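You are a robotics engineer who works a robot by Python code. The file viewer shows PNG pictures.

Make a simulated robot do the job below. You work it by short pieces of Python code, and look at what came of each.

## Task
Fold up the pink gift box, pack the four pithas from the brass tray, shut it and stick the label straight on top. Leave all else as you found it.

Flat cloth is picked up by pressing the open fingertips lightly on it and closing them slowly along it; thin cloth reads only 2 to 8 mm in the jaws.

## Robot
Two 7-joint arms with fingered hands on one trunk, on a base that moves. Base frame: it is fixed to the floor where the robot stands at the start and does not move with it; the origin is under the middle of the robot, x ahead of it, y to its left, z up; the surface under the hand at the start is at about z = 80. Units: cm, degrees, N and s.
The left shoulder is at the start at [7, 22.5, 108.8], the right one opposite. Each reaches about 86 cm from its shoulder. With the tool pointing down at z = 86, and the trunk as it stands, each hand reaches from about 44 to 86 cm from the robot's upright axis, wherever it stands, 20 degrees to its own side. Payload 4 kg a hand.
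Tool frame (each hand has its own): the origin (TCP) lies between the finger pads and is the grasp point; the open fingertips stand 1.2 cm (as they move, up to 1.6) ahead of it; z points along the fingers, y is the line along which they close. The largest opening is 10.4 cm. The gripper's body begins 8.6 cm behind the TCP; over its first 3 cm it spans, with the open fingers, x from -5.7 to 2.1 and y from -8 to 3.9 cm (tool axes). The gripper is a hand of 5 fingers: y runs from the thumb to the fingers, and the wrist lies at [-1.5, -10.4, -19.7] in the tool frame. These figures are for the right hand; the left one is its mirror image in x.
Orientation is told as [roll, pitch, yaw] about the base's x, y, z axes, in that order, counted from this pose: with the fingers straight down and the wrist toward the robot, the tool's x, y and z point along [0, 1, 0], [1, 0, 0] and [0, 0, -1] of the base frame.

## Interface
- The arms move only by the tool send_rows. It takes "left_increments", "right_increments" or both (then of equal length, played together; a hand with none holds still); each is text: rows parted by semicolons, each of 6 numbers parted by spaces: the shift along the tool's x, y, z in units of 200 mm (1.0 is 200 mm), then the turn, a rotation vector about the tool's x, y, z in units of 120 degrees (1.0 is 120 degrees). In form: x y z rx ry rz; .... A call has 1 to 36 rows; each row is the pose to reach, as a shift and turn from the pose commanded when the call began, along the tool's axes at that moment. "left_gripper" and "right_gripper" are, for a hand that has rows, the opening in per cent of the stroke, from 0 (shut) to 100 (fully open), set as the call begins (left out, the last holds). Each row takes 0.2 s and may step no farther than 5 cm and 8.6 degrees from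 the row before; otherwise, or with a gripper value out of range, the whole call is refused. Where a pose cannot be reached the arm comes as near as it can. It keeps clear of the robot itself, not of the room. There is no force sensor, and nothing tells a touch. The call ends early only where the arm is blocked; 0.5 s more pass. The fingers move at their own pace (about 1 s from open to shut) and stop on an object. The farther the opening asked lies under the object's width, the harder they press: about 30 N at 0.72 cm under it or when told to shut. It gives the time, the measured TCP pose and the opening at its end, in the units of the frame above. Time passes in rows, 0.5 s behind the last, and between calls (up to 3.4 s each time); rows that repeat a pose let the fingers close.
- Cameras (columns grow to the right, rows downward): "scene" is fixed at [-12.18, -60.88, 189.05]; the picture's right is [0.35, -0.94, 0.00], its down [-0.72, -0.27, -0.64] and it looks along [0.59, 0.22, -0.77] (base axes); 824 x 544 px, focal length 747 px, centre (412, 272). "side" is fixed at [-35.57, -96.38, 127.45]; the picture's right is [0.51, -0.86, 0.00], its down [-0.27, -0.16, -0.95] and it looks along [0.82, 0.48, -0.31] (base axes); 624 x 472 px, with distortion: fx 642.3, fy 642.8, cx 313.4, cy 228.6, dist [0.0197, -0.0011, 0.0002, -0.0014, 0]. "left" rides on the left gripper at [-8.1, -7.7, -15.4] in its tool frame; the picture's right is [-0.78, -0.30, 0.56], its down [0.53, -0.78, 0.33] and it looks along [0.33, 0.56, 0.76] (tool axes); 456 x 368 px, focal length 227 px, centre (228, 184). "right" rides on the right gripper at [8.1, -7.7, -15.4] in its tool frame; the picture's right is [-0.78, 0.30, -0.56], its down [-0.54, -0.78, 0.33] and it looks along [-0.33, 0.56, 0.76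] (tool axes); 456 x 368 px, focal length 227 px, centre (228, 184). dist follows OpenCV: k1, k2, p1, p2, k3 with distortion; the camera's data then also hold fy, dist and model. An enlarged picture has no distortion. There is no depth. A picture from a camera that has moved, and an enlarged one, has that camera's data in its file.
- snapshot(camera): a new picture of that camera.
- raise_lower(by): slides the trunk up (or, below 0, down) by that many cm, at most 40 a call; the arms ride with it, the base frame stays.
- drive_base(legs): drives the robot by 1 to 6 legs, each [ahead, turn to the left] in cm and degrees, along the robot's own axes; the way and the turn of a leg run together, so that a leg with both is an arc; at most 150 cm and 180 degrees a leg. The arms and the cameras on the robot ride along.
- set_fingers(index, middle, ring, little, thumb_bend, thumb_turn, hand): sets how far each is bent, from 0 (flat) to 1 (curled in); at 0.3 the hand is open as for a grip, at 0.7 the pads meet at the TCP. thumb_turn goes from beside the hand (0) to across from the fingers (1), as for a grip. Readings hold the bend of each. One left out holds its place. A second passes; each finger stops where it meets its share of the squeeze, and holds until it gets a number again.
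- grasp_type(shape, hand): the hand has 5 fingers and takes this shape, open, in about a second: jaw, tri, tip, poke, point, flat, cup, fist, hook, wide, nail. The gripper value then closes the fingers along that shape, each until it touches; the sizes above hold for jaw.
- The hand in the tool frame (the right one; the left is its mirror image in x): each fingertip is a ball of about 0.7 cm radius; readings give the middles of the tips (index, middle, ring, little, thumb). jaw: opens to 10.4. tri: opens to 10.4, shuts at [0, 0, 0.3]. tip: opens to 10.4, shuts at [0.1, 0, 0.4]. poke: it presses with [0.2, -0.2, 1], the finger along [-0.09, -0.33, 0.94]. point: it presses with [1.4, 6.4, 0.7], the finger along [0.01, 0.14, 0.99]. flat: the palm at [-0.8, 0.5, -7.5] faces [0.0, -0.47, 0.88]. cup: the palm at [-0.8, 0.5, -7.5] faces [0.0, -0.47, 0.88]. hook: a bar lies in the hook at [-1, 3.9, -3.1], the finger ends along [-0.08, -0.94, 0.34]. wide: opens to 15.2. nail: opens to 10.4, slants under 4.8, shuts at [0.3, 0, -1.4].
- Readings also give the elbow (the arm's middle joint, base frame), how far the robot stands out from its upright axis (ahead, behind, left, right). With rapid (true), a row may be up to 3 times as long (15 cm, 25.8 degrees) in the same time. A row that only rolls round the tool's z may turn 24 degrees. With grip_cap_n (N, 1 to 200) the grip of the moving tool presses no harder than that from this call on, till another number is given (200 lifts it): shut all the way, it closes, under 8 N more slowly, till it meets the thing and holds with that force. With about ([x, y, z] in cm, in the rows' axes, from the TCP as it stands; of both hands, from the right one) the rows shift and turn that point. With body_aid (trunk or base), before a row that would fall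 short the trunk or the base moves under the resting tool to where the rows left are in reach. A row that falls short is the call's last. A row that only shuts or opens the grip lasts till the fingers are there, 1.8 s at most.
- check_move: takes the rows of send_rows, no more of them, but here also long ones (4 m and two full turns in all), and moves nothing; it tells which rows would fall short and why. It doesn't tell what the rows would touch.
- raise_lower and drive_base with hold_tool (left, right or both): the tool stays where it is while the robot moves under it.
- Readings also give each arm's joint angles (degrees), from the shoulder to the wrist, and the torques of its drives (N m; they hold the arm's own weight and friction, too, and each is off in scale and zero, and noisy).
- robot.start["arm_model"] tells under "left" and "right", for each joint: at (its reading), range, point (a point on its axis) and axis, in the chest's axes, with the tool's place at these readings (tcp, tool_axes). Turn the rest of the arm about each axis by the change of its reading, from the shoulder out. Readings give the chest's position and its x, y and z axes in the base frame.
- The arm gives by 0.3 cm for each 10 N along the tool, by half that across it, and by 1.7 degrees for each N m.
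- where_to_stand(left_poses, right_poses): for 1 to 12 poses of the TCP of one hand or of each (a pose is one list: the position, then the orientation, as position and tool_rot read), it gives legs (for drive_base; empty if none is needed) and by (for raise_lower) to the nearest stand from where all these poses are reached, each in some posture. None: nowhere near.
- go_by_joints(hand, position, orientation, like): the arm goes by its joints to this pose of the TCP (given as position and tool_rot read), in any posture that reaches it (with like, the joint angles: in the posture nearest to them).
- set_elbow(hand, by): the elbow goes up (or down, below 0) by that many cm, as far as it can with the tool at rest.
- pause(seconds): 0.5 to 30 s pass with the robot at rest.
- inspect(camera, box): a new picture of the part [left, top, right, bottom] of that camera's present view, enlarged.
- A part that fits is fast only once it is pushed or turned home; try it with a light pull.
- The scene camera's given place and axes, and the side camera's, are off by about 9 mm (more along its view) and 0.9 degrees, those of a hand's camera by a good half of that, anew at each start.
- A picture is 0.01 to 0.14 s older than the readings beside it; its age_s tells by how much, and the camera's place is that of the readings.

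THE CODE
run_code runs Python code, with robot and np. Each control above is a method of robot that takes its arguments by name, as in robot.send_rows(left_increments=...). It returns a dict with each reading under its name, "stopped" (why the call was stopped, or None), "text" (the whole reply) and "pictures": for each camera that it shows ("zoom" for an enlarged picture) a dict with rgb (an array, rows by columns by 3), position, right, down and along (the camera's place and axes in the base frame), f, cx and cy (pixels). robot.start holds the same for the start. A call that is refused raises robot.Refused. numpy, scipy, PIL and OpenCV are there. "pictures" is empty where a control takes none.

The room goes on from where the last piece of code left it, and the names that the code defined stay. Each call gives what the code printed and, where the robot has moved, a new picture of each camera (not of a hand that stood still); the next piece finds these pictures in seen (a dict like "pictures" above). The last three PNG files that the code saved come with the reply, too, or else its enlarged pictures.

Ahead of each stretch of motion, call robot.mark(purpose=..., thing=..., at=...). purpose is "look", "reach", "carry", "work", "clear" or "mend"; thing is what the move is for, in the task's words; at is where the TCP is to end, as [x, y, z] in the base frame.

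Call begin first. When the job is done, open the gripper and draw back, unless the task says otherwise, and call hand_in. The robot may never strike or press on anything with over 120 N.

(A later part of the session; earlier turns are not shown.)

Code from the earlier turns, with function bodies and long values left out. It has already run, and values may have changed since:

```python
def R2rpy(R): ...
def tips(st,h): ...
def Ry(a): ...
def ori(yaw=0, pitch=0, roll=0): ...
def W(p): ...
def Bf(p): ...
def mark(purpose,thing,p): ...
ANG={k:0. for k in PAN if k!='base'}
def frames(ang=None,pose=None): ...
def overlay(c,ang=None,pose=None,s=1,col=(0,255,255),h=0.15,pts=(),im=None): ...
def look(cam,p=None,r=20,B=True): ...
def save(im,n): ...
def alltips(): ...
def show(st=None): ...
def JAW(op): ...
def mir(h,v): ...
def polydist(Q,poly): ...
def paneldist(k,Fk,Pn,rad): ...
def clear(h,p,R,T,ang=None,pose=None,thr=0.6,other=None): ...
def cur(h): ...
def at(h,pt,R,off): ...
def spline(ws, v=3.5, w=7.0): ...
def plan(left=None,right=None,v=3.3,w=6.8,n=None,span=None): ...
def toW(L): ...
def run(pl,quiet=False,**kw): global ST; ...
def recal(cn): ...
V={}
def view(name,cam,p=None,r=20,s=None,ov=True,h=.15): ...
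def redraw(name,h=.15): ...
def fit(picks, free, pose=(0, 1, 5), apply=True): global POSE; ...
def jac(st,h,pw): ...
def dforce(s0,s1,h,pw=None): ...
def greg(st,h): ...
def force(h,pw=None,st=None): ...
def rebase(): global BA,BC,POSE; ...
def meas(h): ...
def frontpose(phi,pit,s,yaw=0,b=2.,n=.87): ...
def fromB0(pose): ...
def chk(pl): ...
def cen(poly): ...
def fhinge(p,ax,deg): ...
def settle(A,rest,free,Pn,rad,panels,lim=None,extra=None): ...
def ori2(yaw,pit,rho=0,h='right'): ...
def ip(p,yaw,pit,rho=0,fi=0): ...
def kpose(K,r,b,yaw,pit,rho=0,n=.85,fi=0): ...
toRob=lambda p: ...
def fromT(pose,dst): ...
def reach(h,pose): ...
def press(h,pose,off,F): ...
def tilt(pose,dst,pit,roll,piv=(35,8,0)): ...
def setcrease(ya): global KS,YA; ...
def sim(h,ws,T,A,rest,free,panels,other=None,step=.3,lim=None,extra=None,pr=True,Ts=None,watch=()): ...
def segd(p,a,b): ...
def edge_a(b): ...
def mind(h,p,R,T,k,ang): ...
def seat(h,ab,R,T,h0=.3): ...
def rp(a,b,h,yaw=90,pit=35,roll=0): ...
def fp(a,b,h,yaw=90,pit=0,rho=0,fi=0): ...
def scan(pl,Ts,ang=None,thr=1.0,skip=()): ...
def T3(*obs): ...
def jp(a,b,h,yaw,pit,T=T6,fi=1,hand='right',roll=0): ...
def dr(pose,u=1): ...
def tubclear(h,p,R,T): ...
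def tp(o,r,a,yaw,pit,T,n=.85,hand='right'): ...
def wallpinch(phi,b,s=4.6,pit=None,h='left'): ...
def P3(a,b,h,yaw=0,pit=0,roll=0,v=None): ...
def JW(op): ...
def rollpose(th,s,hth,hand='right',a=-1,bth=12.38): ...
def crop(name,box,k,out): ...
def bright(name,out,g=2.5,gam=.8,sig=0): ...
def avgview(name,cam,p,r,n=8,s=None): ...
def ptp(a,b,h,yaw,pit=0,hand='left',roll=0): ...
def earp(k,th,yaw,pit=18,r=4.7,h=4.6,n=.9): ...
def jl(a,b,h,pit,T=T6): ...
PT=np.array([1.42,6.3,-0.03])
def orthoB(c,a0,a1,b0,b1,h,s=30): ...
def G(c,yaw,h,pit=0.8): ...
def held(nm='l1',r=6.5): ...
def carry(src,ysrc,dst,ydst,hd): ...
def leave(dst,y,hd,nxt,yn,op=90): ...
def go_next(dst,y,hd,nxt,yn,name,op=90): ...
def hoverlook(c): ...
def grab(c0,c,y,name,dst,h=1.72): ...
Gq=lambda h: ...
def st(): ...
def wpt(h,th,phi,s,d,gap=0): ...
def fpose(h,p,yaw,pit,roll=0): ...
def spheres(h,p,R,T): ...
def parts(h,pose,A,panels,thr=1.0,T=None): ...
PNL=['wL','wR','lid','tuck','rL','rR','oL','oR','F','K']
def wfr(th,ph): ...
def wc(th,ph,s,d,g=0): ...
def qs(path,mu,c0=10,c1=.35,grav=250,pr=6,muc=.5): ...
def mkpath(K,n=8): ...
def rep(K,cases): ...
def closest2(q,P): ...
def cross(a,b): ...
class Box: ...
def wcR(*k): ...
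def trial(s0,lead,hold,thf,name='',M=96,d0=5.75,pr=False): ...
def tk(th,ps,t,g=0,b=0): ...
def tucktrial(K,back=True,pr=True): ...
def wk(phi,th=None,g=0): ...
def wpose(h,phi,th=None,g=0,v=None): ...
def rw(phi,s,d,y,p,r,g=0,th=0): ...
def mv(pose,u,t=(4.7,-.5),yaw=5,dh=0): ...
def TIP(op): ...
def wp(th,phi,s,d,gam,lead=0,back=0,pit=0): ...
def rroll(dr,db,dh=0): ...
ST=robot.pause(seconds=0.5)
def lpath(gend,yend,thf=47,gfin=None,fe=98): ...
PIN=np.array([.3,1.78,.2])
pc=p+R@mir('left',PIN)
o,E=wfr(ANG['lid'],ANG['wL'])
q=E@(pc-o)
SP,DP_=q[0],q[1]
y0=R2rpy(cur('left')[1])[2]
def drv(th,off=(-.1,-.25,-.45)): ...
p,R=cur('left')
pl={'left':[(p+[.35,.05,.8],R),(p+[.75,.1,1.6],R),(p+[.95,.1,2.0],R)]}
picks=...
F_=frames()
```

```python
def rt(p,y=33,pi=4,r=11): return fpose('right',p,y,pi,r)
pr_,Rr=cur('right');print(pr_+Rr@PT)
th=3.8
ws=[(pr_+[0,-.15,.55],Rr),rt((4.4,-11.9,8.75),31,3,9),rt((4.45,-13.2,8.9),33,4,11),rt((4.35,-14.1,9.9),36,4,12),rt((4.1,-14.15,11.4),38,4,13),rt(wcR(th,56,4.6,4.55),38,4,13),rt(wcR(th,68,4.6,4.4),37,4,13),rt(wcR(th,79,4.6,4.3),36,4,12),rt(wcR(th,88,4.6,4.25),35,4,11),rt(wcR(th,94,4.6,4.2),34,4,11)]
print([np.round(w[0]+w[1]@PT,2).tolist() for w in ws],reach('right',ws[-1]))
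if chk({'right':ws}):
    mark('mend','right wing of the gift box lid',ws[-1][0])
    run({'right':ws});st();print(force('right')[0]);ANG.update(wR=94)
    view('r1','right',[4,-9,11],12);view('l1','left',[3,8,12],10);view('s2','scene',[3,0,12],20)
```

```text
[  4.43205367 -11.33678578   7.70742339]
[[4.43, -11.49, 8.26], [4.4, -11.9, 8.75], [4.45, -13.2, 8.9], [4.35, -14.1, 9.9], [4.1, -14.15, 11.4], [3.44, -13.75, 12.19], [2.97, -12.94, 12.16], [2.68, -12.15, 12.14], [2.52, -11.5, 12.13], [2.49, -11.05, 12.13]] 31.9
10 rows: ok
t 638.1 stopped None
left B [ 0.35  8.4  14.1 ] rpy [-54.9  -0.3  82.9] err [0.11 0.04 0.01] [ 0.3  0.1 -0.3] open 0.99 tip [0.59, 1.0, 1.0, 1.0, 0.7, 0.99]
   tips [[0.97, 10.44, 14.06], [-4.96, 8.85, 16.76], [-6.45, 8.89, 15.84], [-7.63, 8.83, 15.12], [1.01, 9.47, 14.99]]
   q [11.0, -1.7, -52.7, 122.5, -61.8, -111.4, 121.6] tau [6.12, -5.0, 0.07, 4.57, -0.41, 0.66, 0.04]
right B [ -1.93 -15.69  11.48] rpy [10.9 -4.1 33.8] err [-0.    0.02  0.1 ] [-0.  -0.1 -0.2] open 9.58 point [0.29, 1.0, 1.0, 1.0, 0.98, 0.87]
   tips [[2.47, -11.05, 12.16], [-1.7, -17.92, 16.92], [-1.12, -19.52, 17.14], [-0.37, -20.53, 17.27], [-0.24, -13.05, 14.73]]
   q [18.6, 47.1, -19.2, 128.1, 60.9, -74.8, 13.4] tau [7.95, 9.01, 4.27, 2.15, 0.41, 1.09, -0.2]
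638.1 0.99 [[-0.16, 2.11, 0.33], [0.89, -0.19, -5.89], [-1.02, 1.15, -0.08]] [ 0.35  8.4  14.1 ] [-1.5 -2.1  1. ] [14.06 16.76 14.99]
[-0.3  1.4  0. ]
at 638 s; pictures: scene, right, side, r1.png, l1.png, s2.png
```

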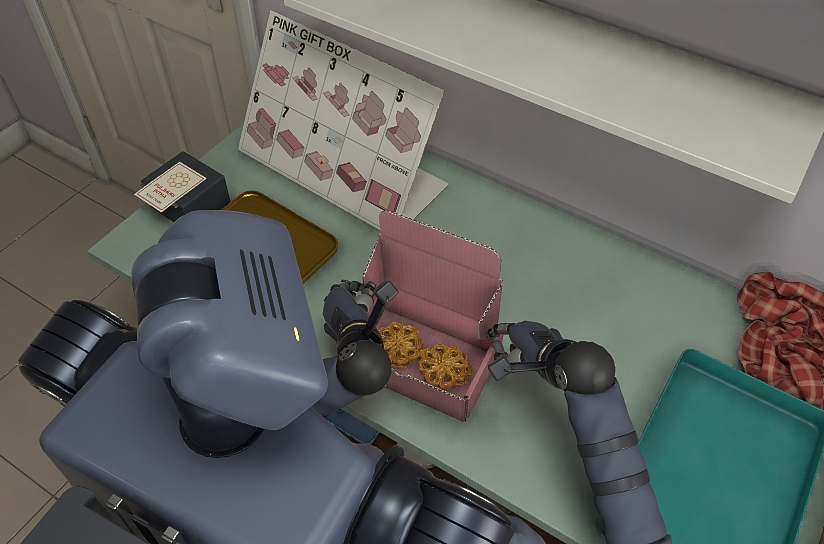

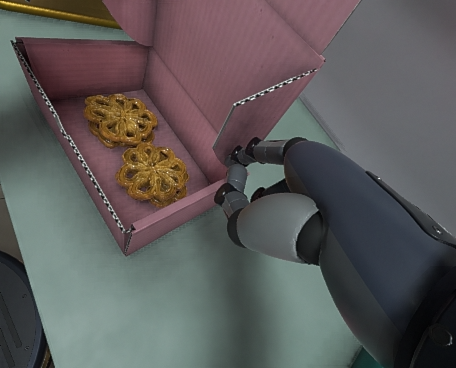

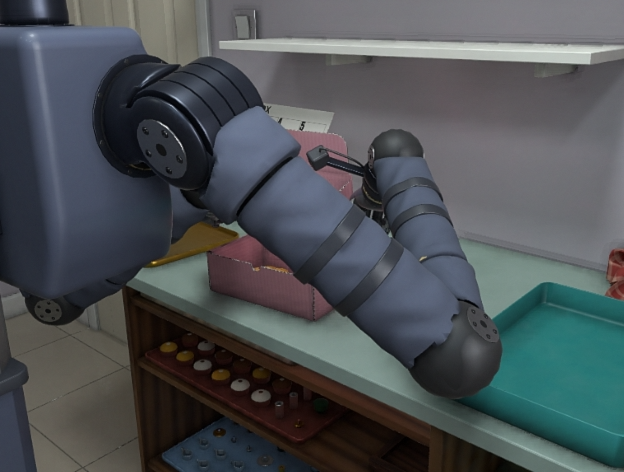

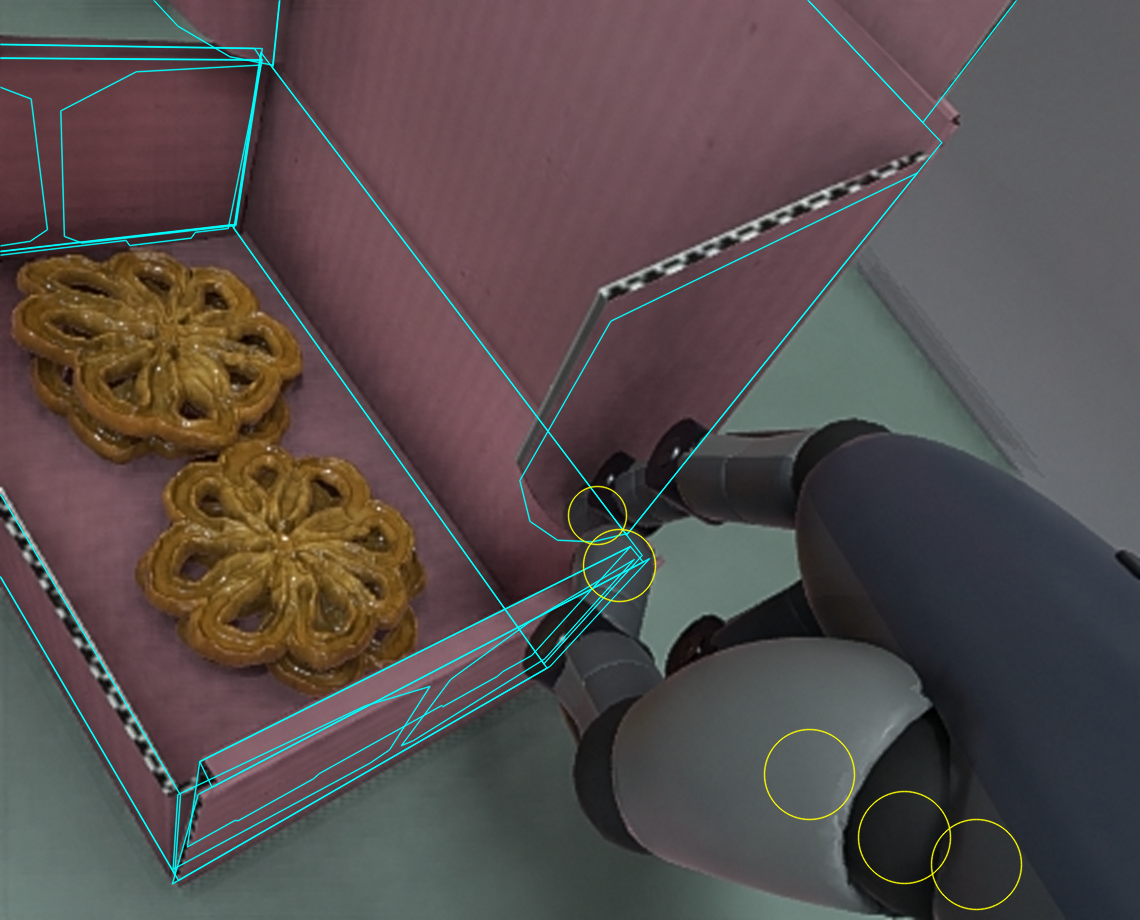

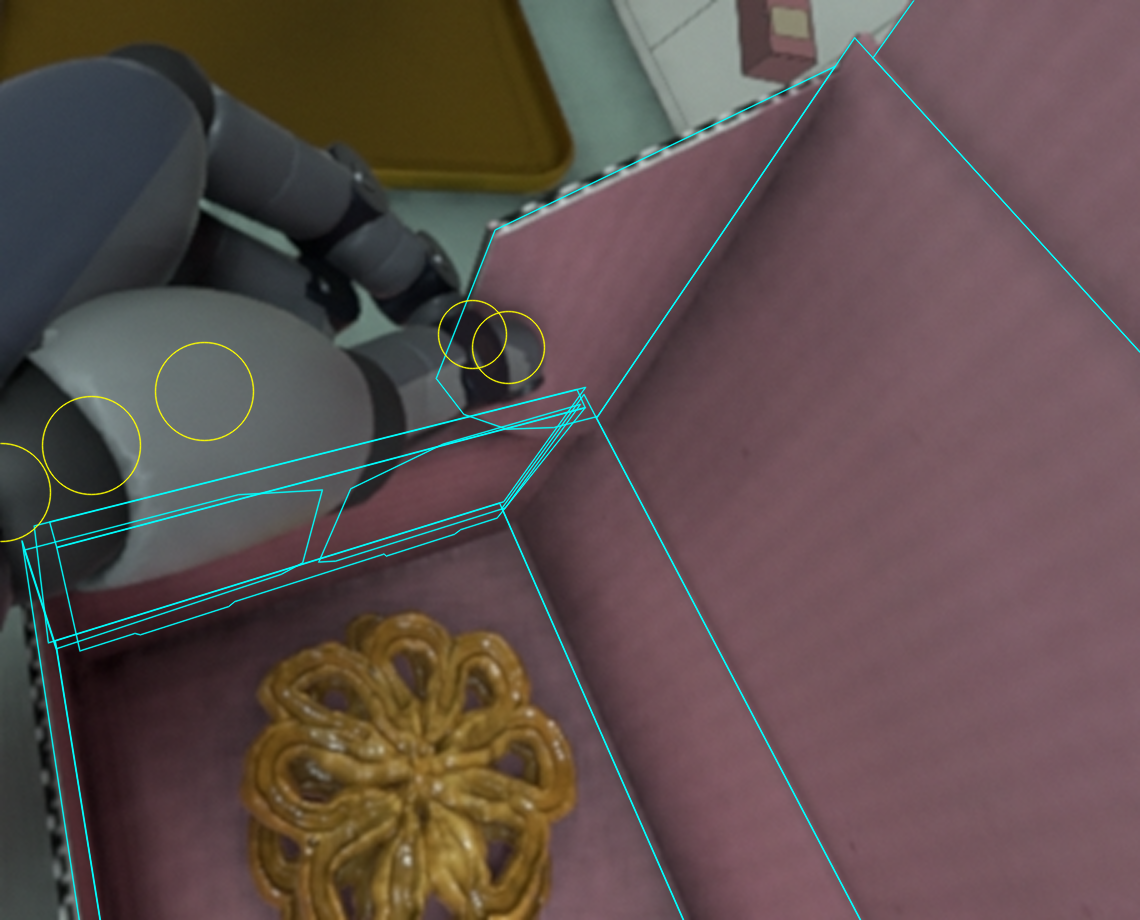

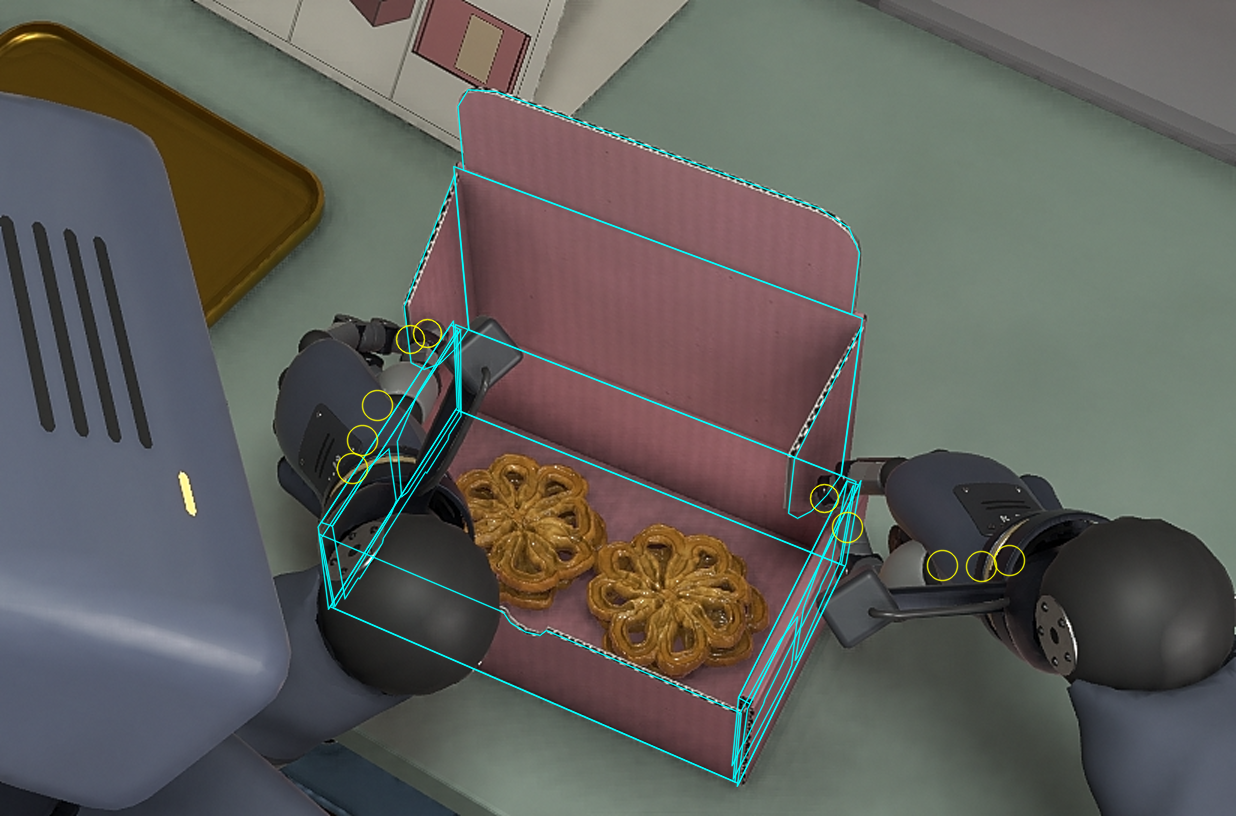

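```python
PIN=np.array([.55,1.63,.13]);Lc=cur('left');Rc=cur('right');pL=Lc[0]+Lc[1]@mir('left',PIN);pR=Rc[0]+Rc[1]@PT;yL=R2rpy(Lc[1])[2];Hh=np.array([7.03,0,7.82]);TH0=3.8
def arc(p,th): return Hh+Ry(-(th-TH0))@(p-Hh)
def both(th,lead=.15):
    u=(th-TH0)/37;dz=np.array([0,0,-lead*min(1,u*8)])
    return at('left',arc(pL,th)+dz,ori(yL,0,-(55-8*u)),PIN),at('right',arc(pR,th)+dz*.6,Rc[1],PT)
print(arc(pL,41),arc(pR,41))
ths=[5.5,8,11,14,17,20,22.5];pl={'left':[both(t)[0] for t in ths],'right':[both(t)[1] for t in ths]}
full={'left':[both(t)[0] for t in np.arange(6,42,2.5)],'right':[both(t)[1] for t in np.arange(6,42,2.5)]}
Tq=np.array([mir('left',t) for t in ST['left_fingertips']])
for t in(30,36,41): print(t,{k:v for k,v in parts('left',both(t)[0],{'lid':t,'wL':95,'wR':95},PNL,1.5,T=Tq).items() if not k.startswith('wL')},parts('right',both(t)[1],{'lid':t,'wL':95,'wR':95},PNL,1.))
if chk(full) and chk(pl):
    mark('work','lid of the gift box',both(41)[0][0])
    run(pl);st();print(force('right')[0]);ANG.update(wL=94.5,lid=22,wR=95)
    view('s1','scene',[2,-10.5,11],7,ov=False);view('l1','left',[3,10,10],7,ov=False);view('s2','scene',[3,0,12],20)
```

```text
[-1.91626766  9.92259561  9.38501128] [  0.80532066 -11.05495225   8.50402857]
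30 {} {'wR:index': 0.33, 'wR:index_tip': 0.08, 'rR:index_tip': 0.9}
36 {'rL:index_tip': 0.97, 'rL:ring': 1.15, 'rL:little': 1.09, 'oL:index_tip': 1.3, 'oL:ring': 1.4, 'oL:little': 1.15, 'F:little': 0.94} {'wR:index': 0.32, 'wR:index_tip': 0.08, 'rR:index_tip': 0.27, 'oR:index_tip': 0.47}
41 {'rL:index': 0.97, 'rL:index_tip': 0.26, 'rL:ring': 0.48, 'rL:little': 0.82, 'oL:index': 1.15, 'oL:index_tip': 0.67, 'oL:ring': 0.76, 'oL:little': 0.81, 'F:ring': 0.85, 'F:little': 0.42} {'wR:index': 0.32, 'wR:index_tip': 0.08, 'rR:index': 0.99, 'rR:index_tip': -0.27, 'oR:index_tip': -0.04}
15 rows: ok
7 rows: ok
t 639.9 stopped None
left B [-1.5   8.4  11.78] rpy [-51.6  -0.4  83. ] err [0.1  0.05 0.14] [ 0.3 -0.7 -0.2] open 1.02 tip [0.59, 1.0, 1.0, 1.0, 0.7, 0.99]
   tips [[-0.82, 10.6, 11.76], [-6.65, 8.83, 14.74], [-8.19, 8.87, 13.9], [-9.41, 8.82, 13.26], [-0.81, 9.4, 12.69]]
   q [7.8, -1.4, -53.7, 122.6, -62.2, -112.1, 121.7] tau [3.54, -4.01, 0.23, 3.84, 0.06, -0.2, -0.13]
right B [ -3.16 -15.68   9.96] rpy [11.  -4.1 33.8] err [-0.09  0.03  0.35] [ 0.1 -0.1 -0.2] open 9.58 point [0.29, 1.0, 1.0, 1.0, 0.98, 0.87]
   tips [[1.29, -11.0, 10.68], [-2.92, -17.92, 15.39], [-2.34, -19.51, 15.62], [-1.59, -20.52, 15.74], [-1.47, -13.04, 13.21]]
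   q [14.1, 48.1, -18.7, 129.4, 59.3, -72.0, 12.8] tau [7.51, 10.53, 4.3, 2.49, 0.37, 1.09, -0.21]
639.9 1.02 [[-0.22, 2.26, 0.34], [0.89, -0.19, -5.89], [-1.05, 1.08, -0.12]] [-1.5   8.4  11.78] [-2.8 -1.  -3. ] [11.76 14.74 12.69]
[-0.5  0.7  0.7]
at 640 s; pictures: scene, right, left, side, s1.png, l1.png, s2.png
```

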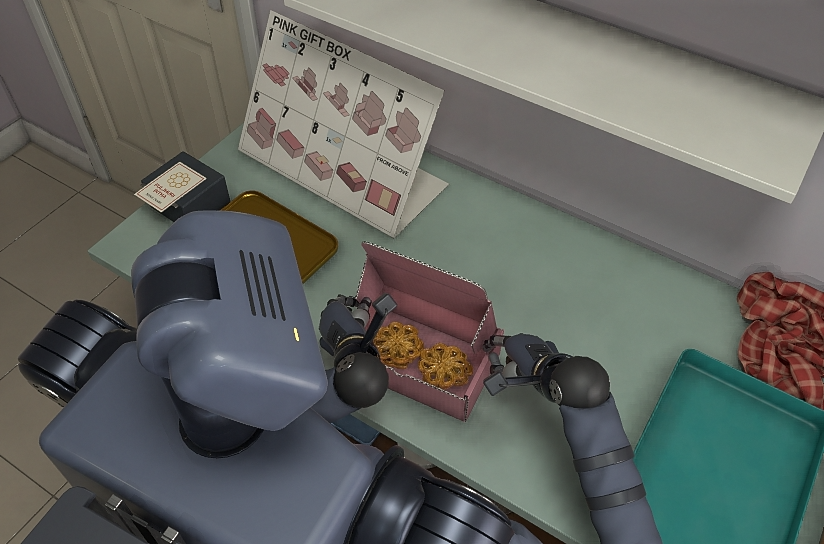

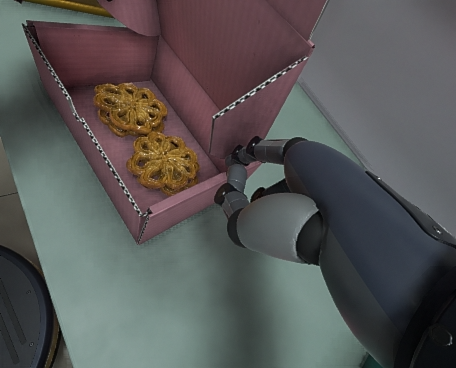

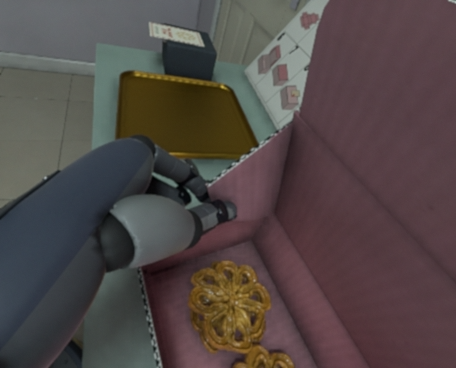

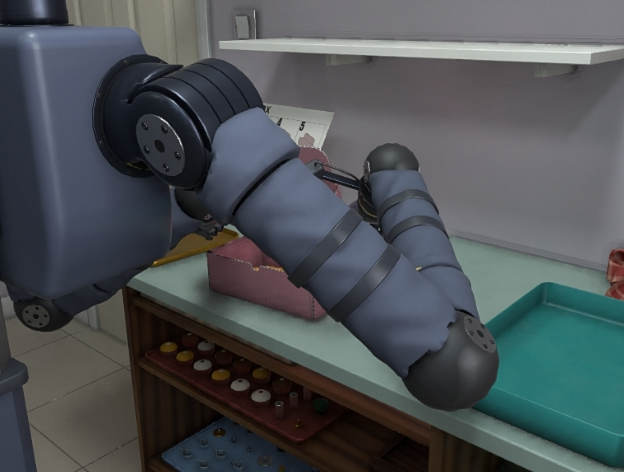

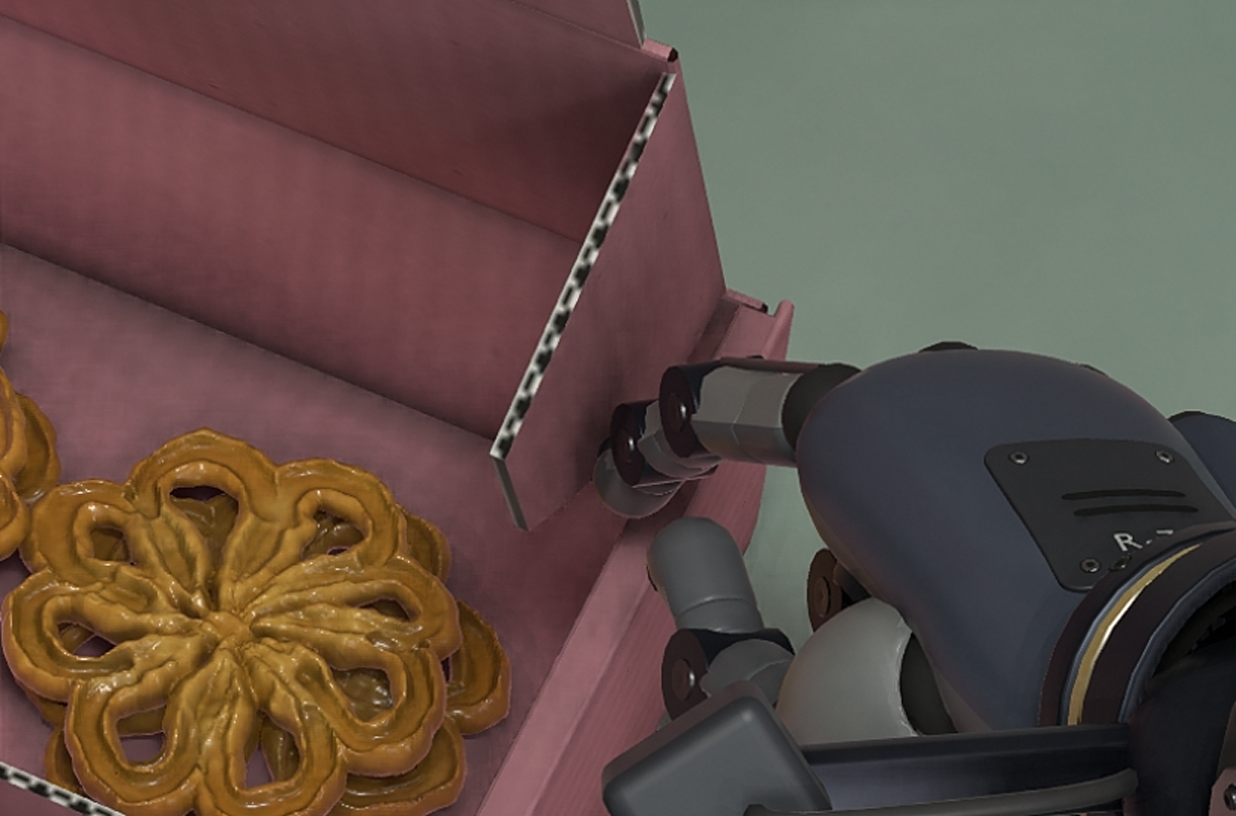

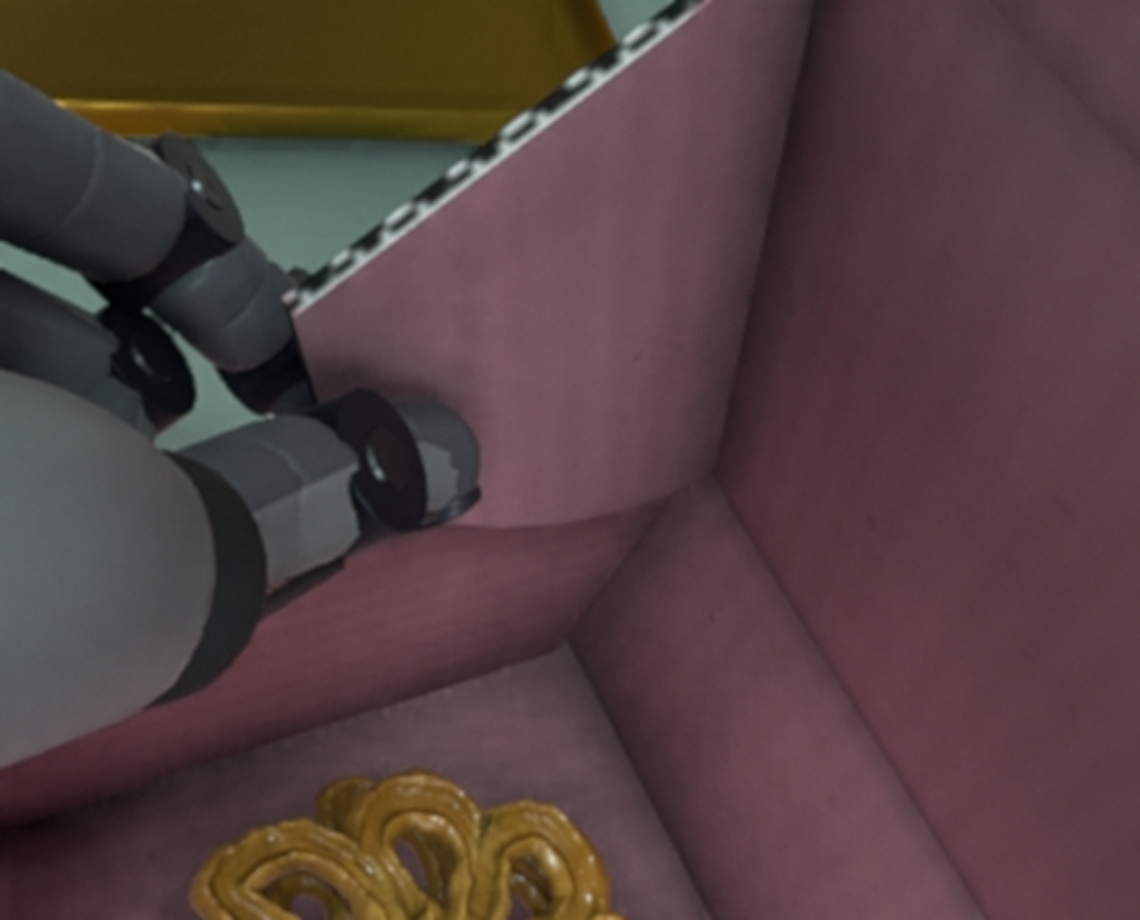

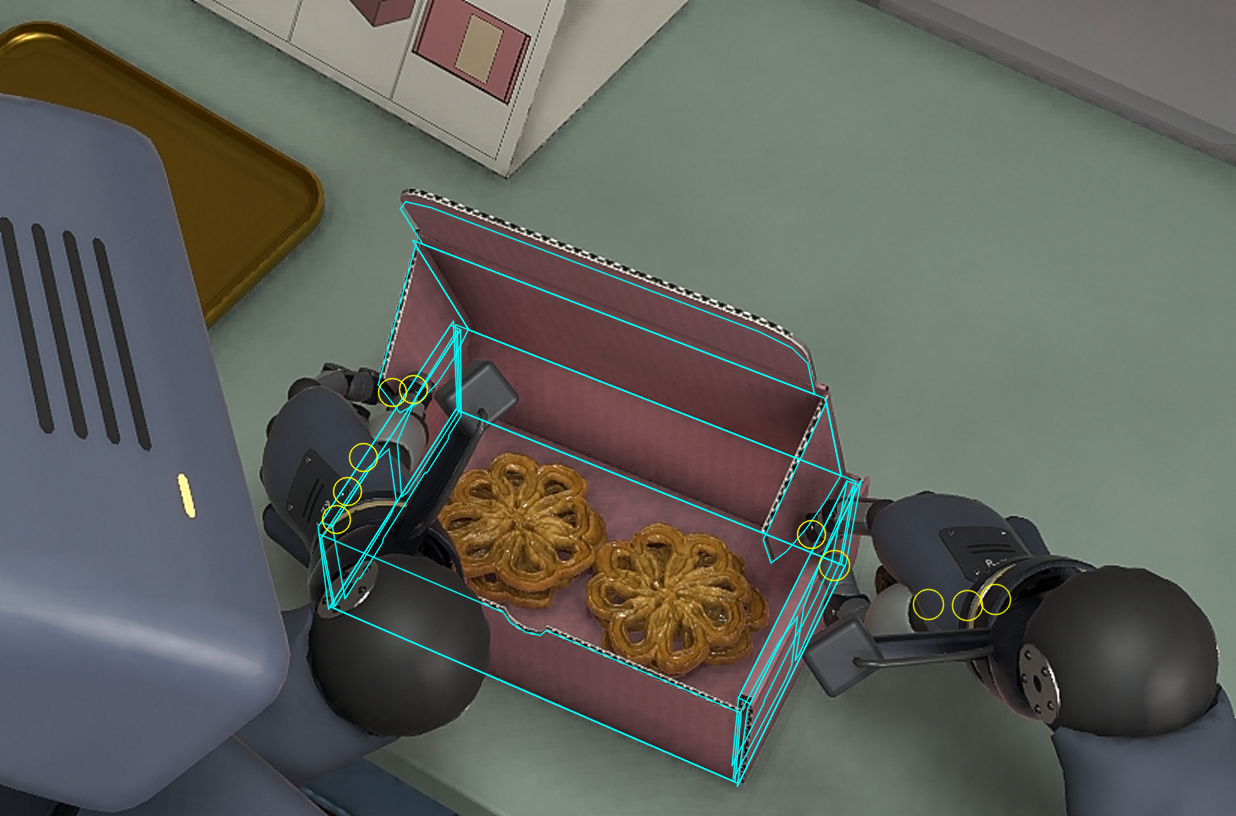

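```python
ths=[24.5,27.5,30.5,33.5,36.5,39,41,42];L_=[both(t)[0] for t in ths];R_=[]
for t in ths:
    p,R=both(min(t,41))[1];u=np.clip((t-27)/12,0,1);R_.append((p+[0,-.2*u,-.15*u],R))
R_[-1]=press('right',(R_[-1][0]+[0,0,.05],R_[-1][1]),PT,[0,3,-6]);print(R_[-1][0]+R_[-1][1]@PT)
pl={'left':L_,'right':R_}
if chk(pl):
    run(pl);st();print(force('right')[0]);ANG.update(wL=94,lid=41,wR=93)
    view('r1','right',[1,-8,11],12);view('l1','left',[1,8,11],12);view('s2','scene',[0,0,11],18)
```

```text
[  0.54809994 -11.25743533   7.83504255]
8 rows: ok
t 641.9 stopped None
left B [-2.43  8.3   9.16] rpy [-47.5  -0.5  82.9] err [ 0.17 -0.06  0.4 ] [ 0.4 -0.8 -0.3] open 1.02 tip [0.59, 1.0, 1.0, 1.0, 0.7, 0.99]
   tips [[-1.75, 10.49, 9.12], [-7.36, 8.69, 12.49], [-8.96, 8.75, 11.76], [-10.22, 8.7, 11.2], [-1.68, 9.29, 10.03]]
   q [4.6, -1.4, -52.9, 120.8, -61.1, -111.2, 122.4] tau [2.94, -3.71, 0.61, 3.71, -0.11, -0.35, -0.07]
right B [ -3.87 -15.98   7.7 ] rpy [11.3 -3.9 34.1] err [-0.02 -0.04  0.52] [ 0.7 -0.5 -0.3] open 0.0 point [0.27, 1.0, 1.0, 1.0, 0.98, 0.87]
   tips [[0.8, -11.24, 8.5], [-3.59, -18.23, 13.13], [-2.99, -19.82, 13.34], [-2.24, -20.83, 13.46], [-2.17, -13.34, 10.95]]
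   q [10.2, 48.6, -18.9, 128.7, 58.0, -68.6, 10.9] tau [4.89, 10.86, 2.65, 2.0, 0.38, 0.27, -0.31]
641.9 1.02 [[-0.22, 2.26, 0.34], [0.89, -0.19, -5.89], [-1.05, 1.08, -0.12]] [-2.43  8.3   9.16] [-1.9  0.4 -3.4] [ 9.12 12.49 10.03]
[-1.9  0.3 -3.9]
at 642 s; pictures: scene, right, left, side, r1.png, l1.png, s2.png
```

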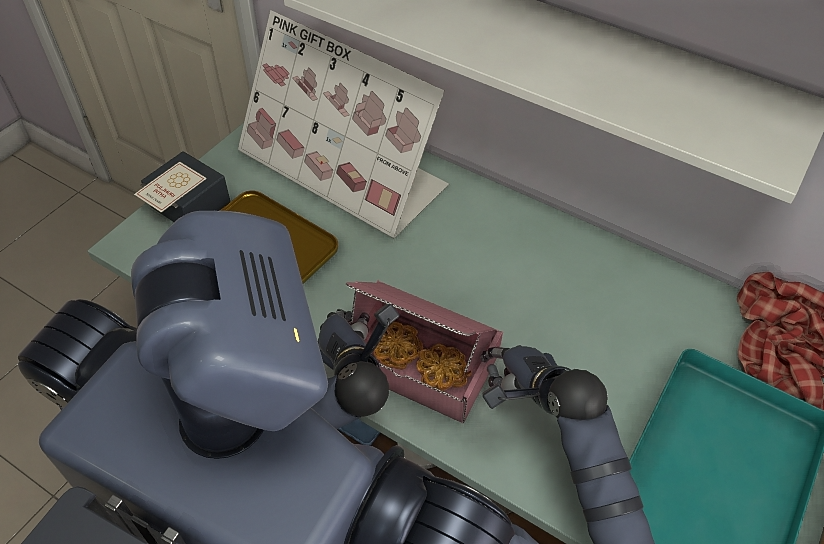

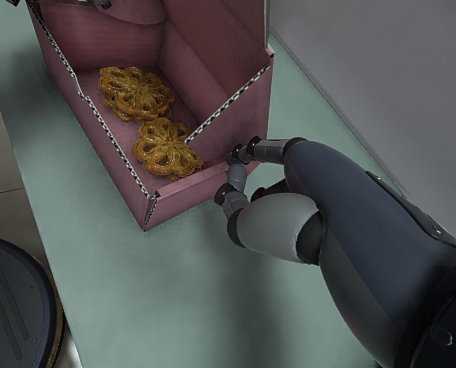

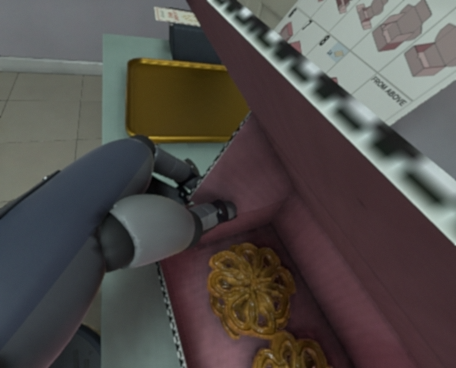

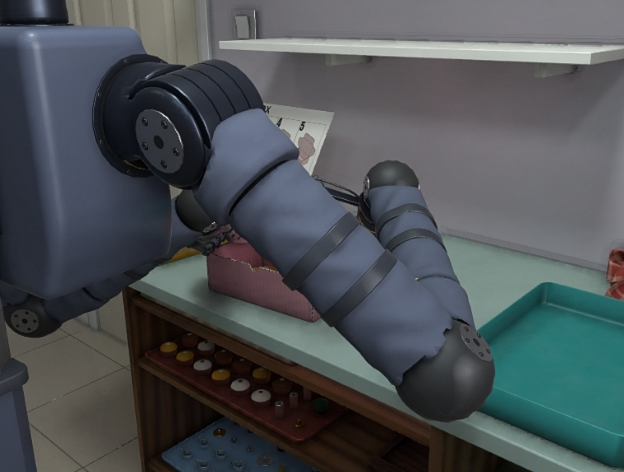

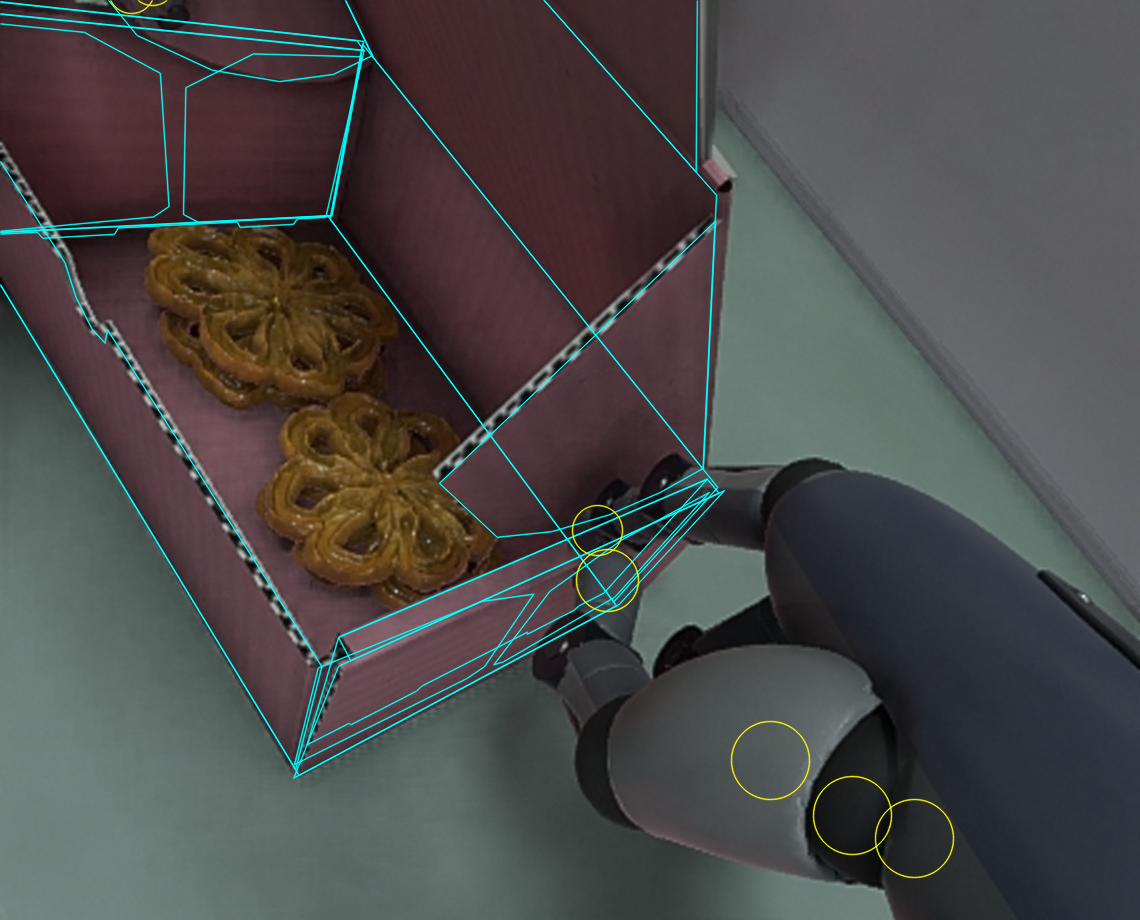

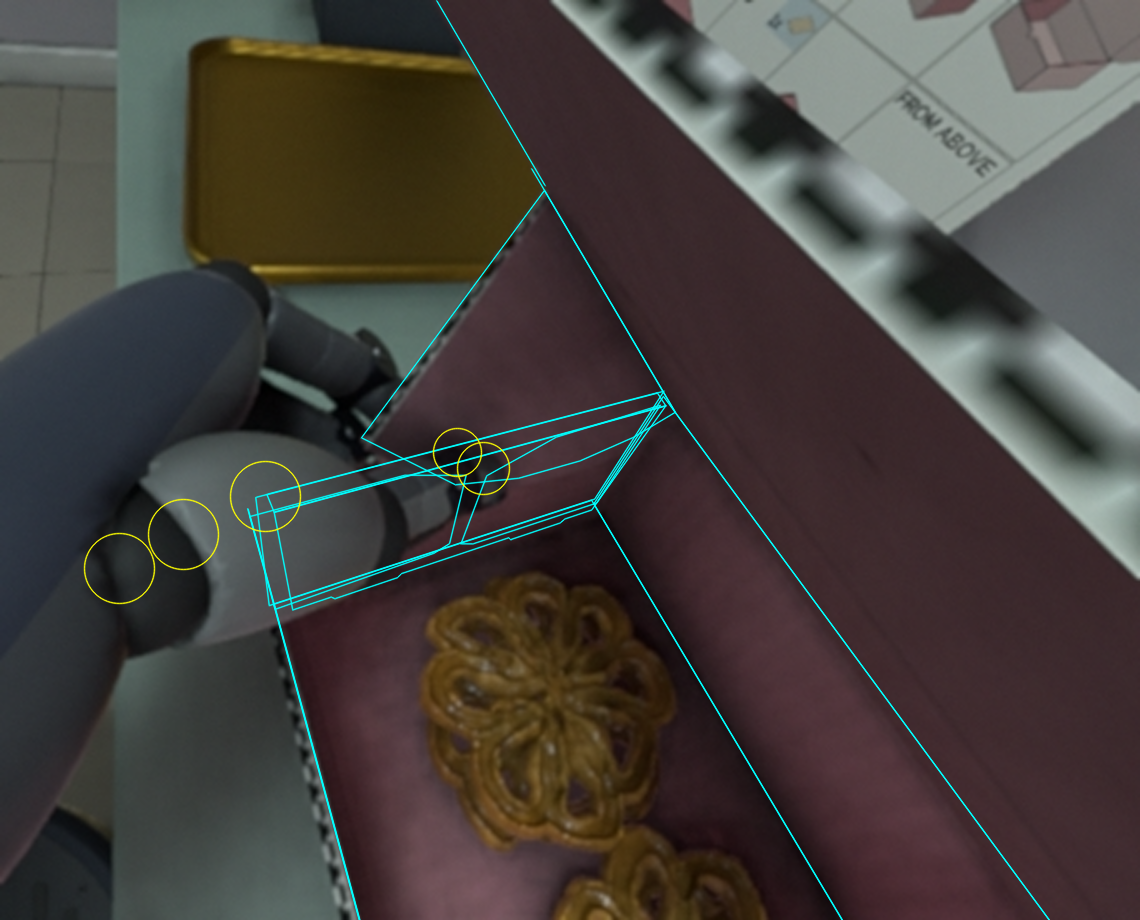

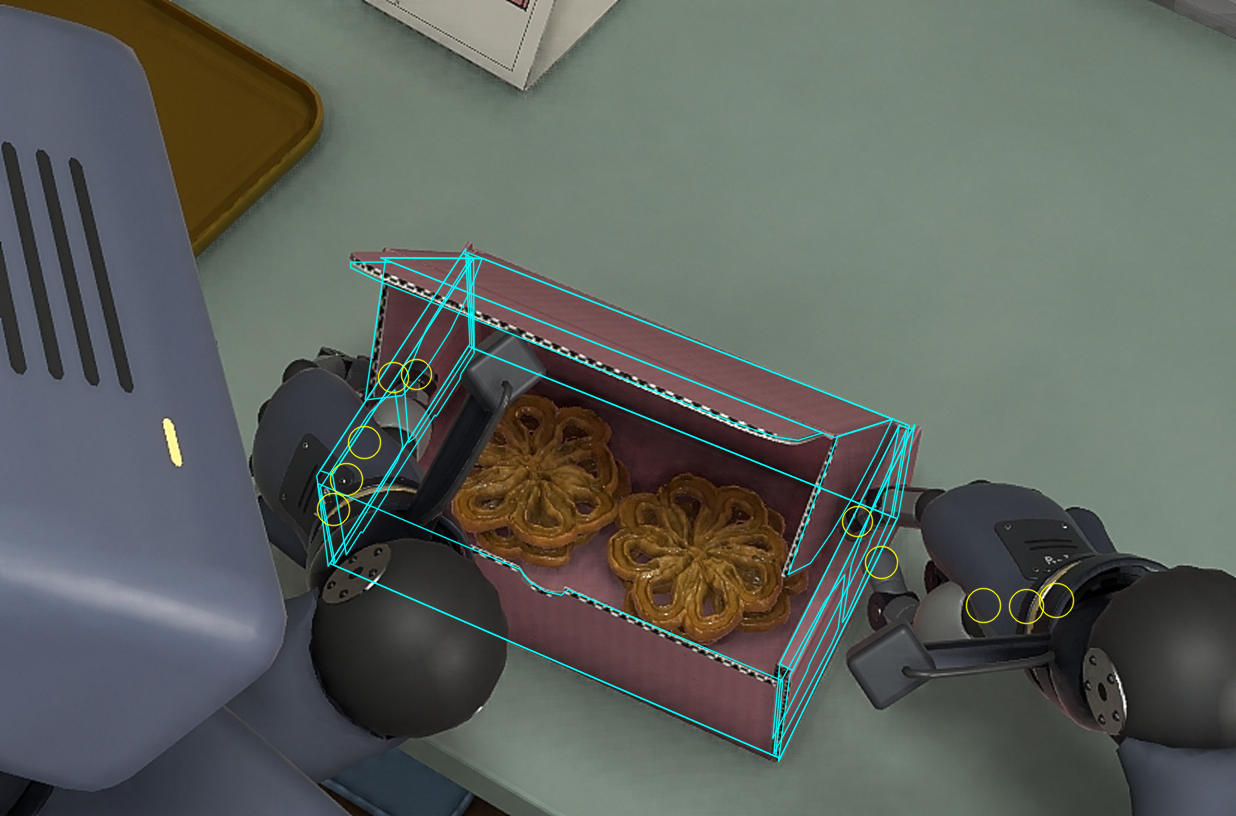

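```python
CT=np.array([-8.1,-7.7,-15.4]);CA=np.array([[-0.78,-0.30,0.56],[0.53,-0.78,0.33],[0.33,0.56,0.76]])
def toolpt(vn,uv,x):
    c,s=V[vn];d=np.array([(uv[0]/s-c['cx'])/c['f'],(uv[1]/s-c['cy'])/c['f'],1])@CA;return (CT+d*(x-CT[0])/d[0]).round(2)
print('MCP',toolpt('l2',(140,85),-.6),'PIP',toolpt('l2',(352,178),-1.0),'DIP',toolpt('l2',(425,258),-.9),'tip',toolpt('l2',(458,327),-.1),'thumb IP',toolpt('l2',(470,368),-1.7),'thumb tip',toolpt('l2',(501,344),-.9),'thumb MCP',toolpt('l2',(370,385),-.8))
view('s2','scene',[0,0,12],17,ov=False);view('r1','right',[-2,-6,14],16,ov=False)
```

```text
MCP [-0.6   3.41 -8.72] PIP [-1.    3.48 -4.45] DIP [-0.9   2.45 -2.56] tip [-0.1   1.93 -0.68] thumb IP [-1.7  -0.81 -3.67] thumb tip [-0.9   1.04 -0.66] thumb MCP [-0.8  -1.   -5.18]
at 642 s; pictures: s2.png, r1.png
```

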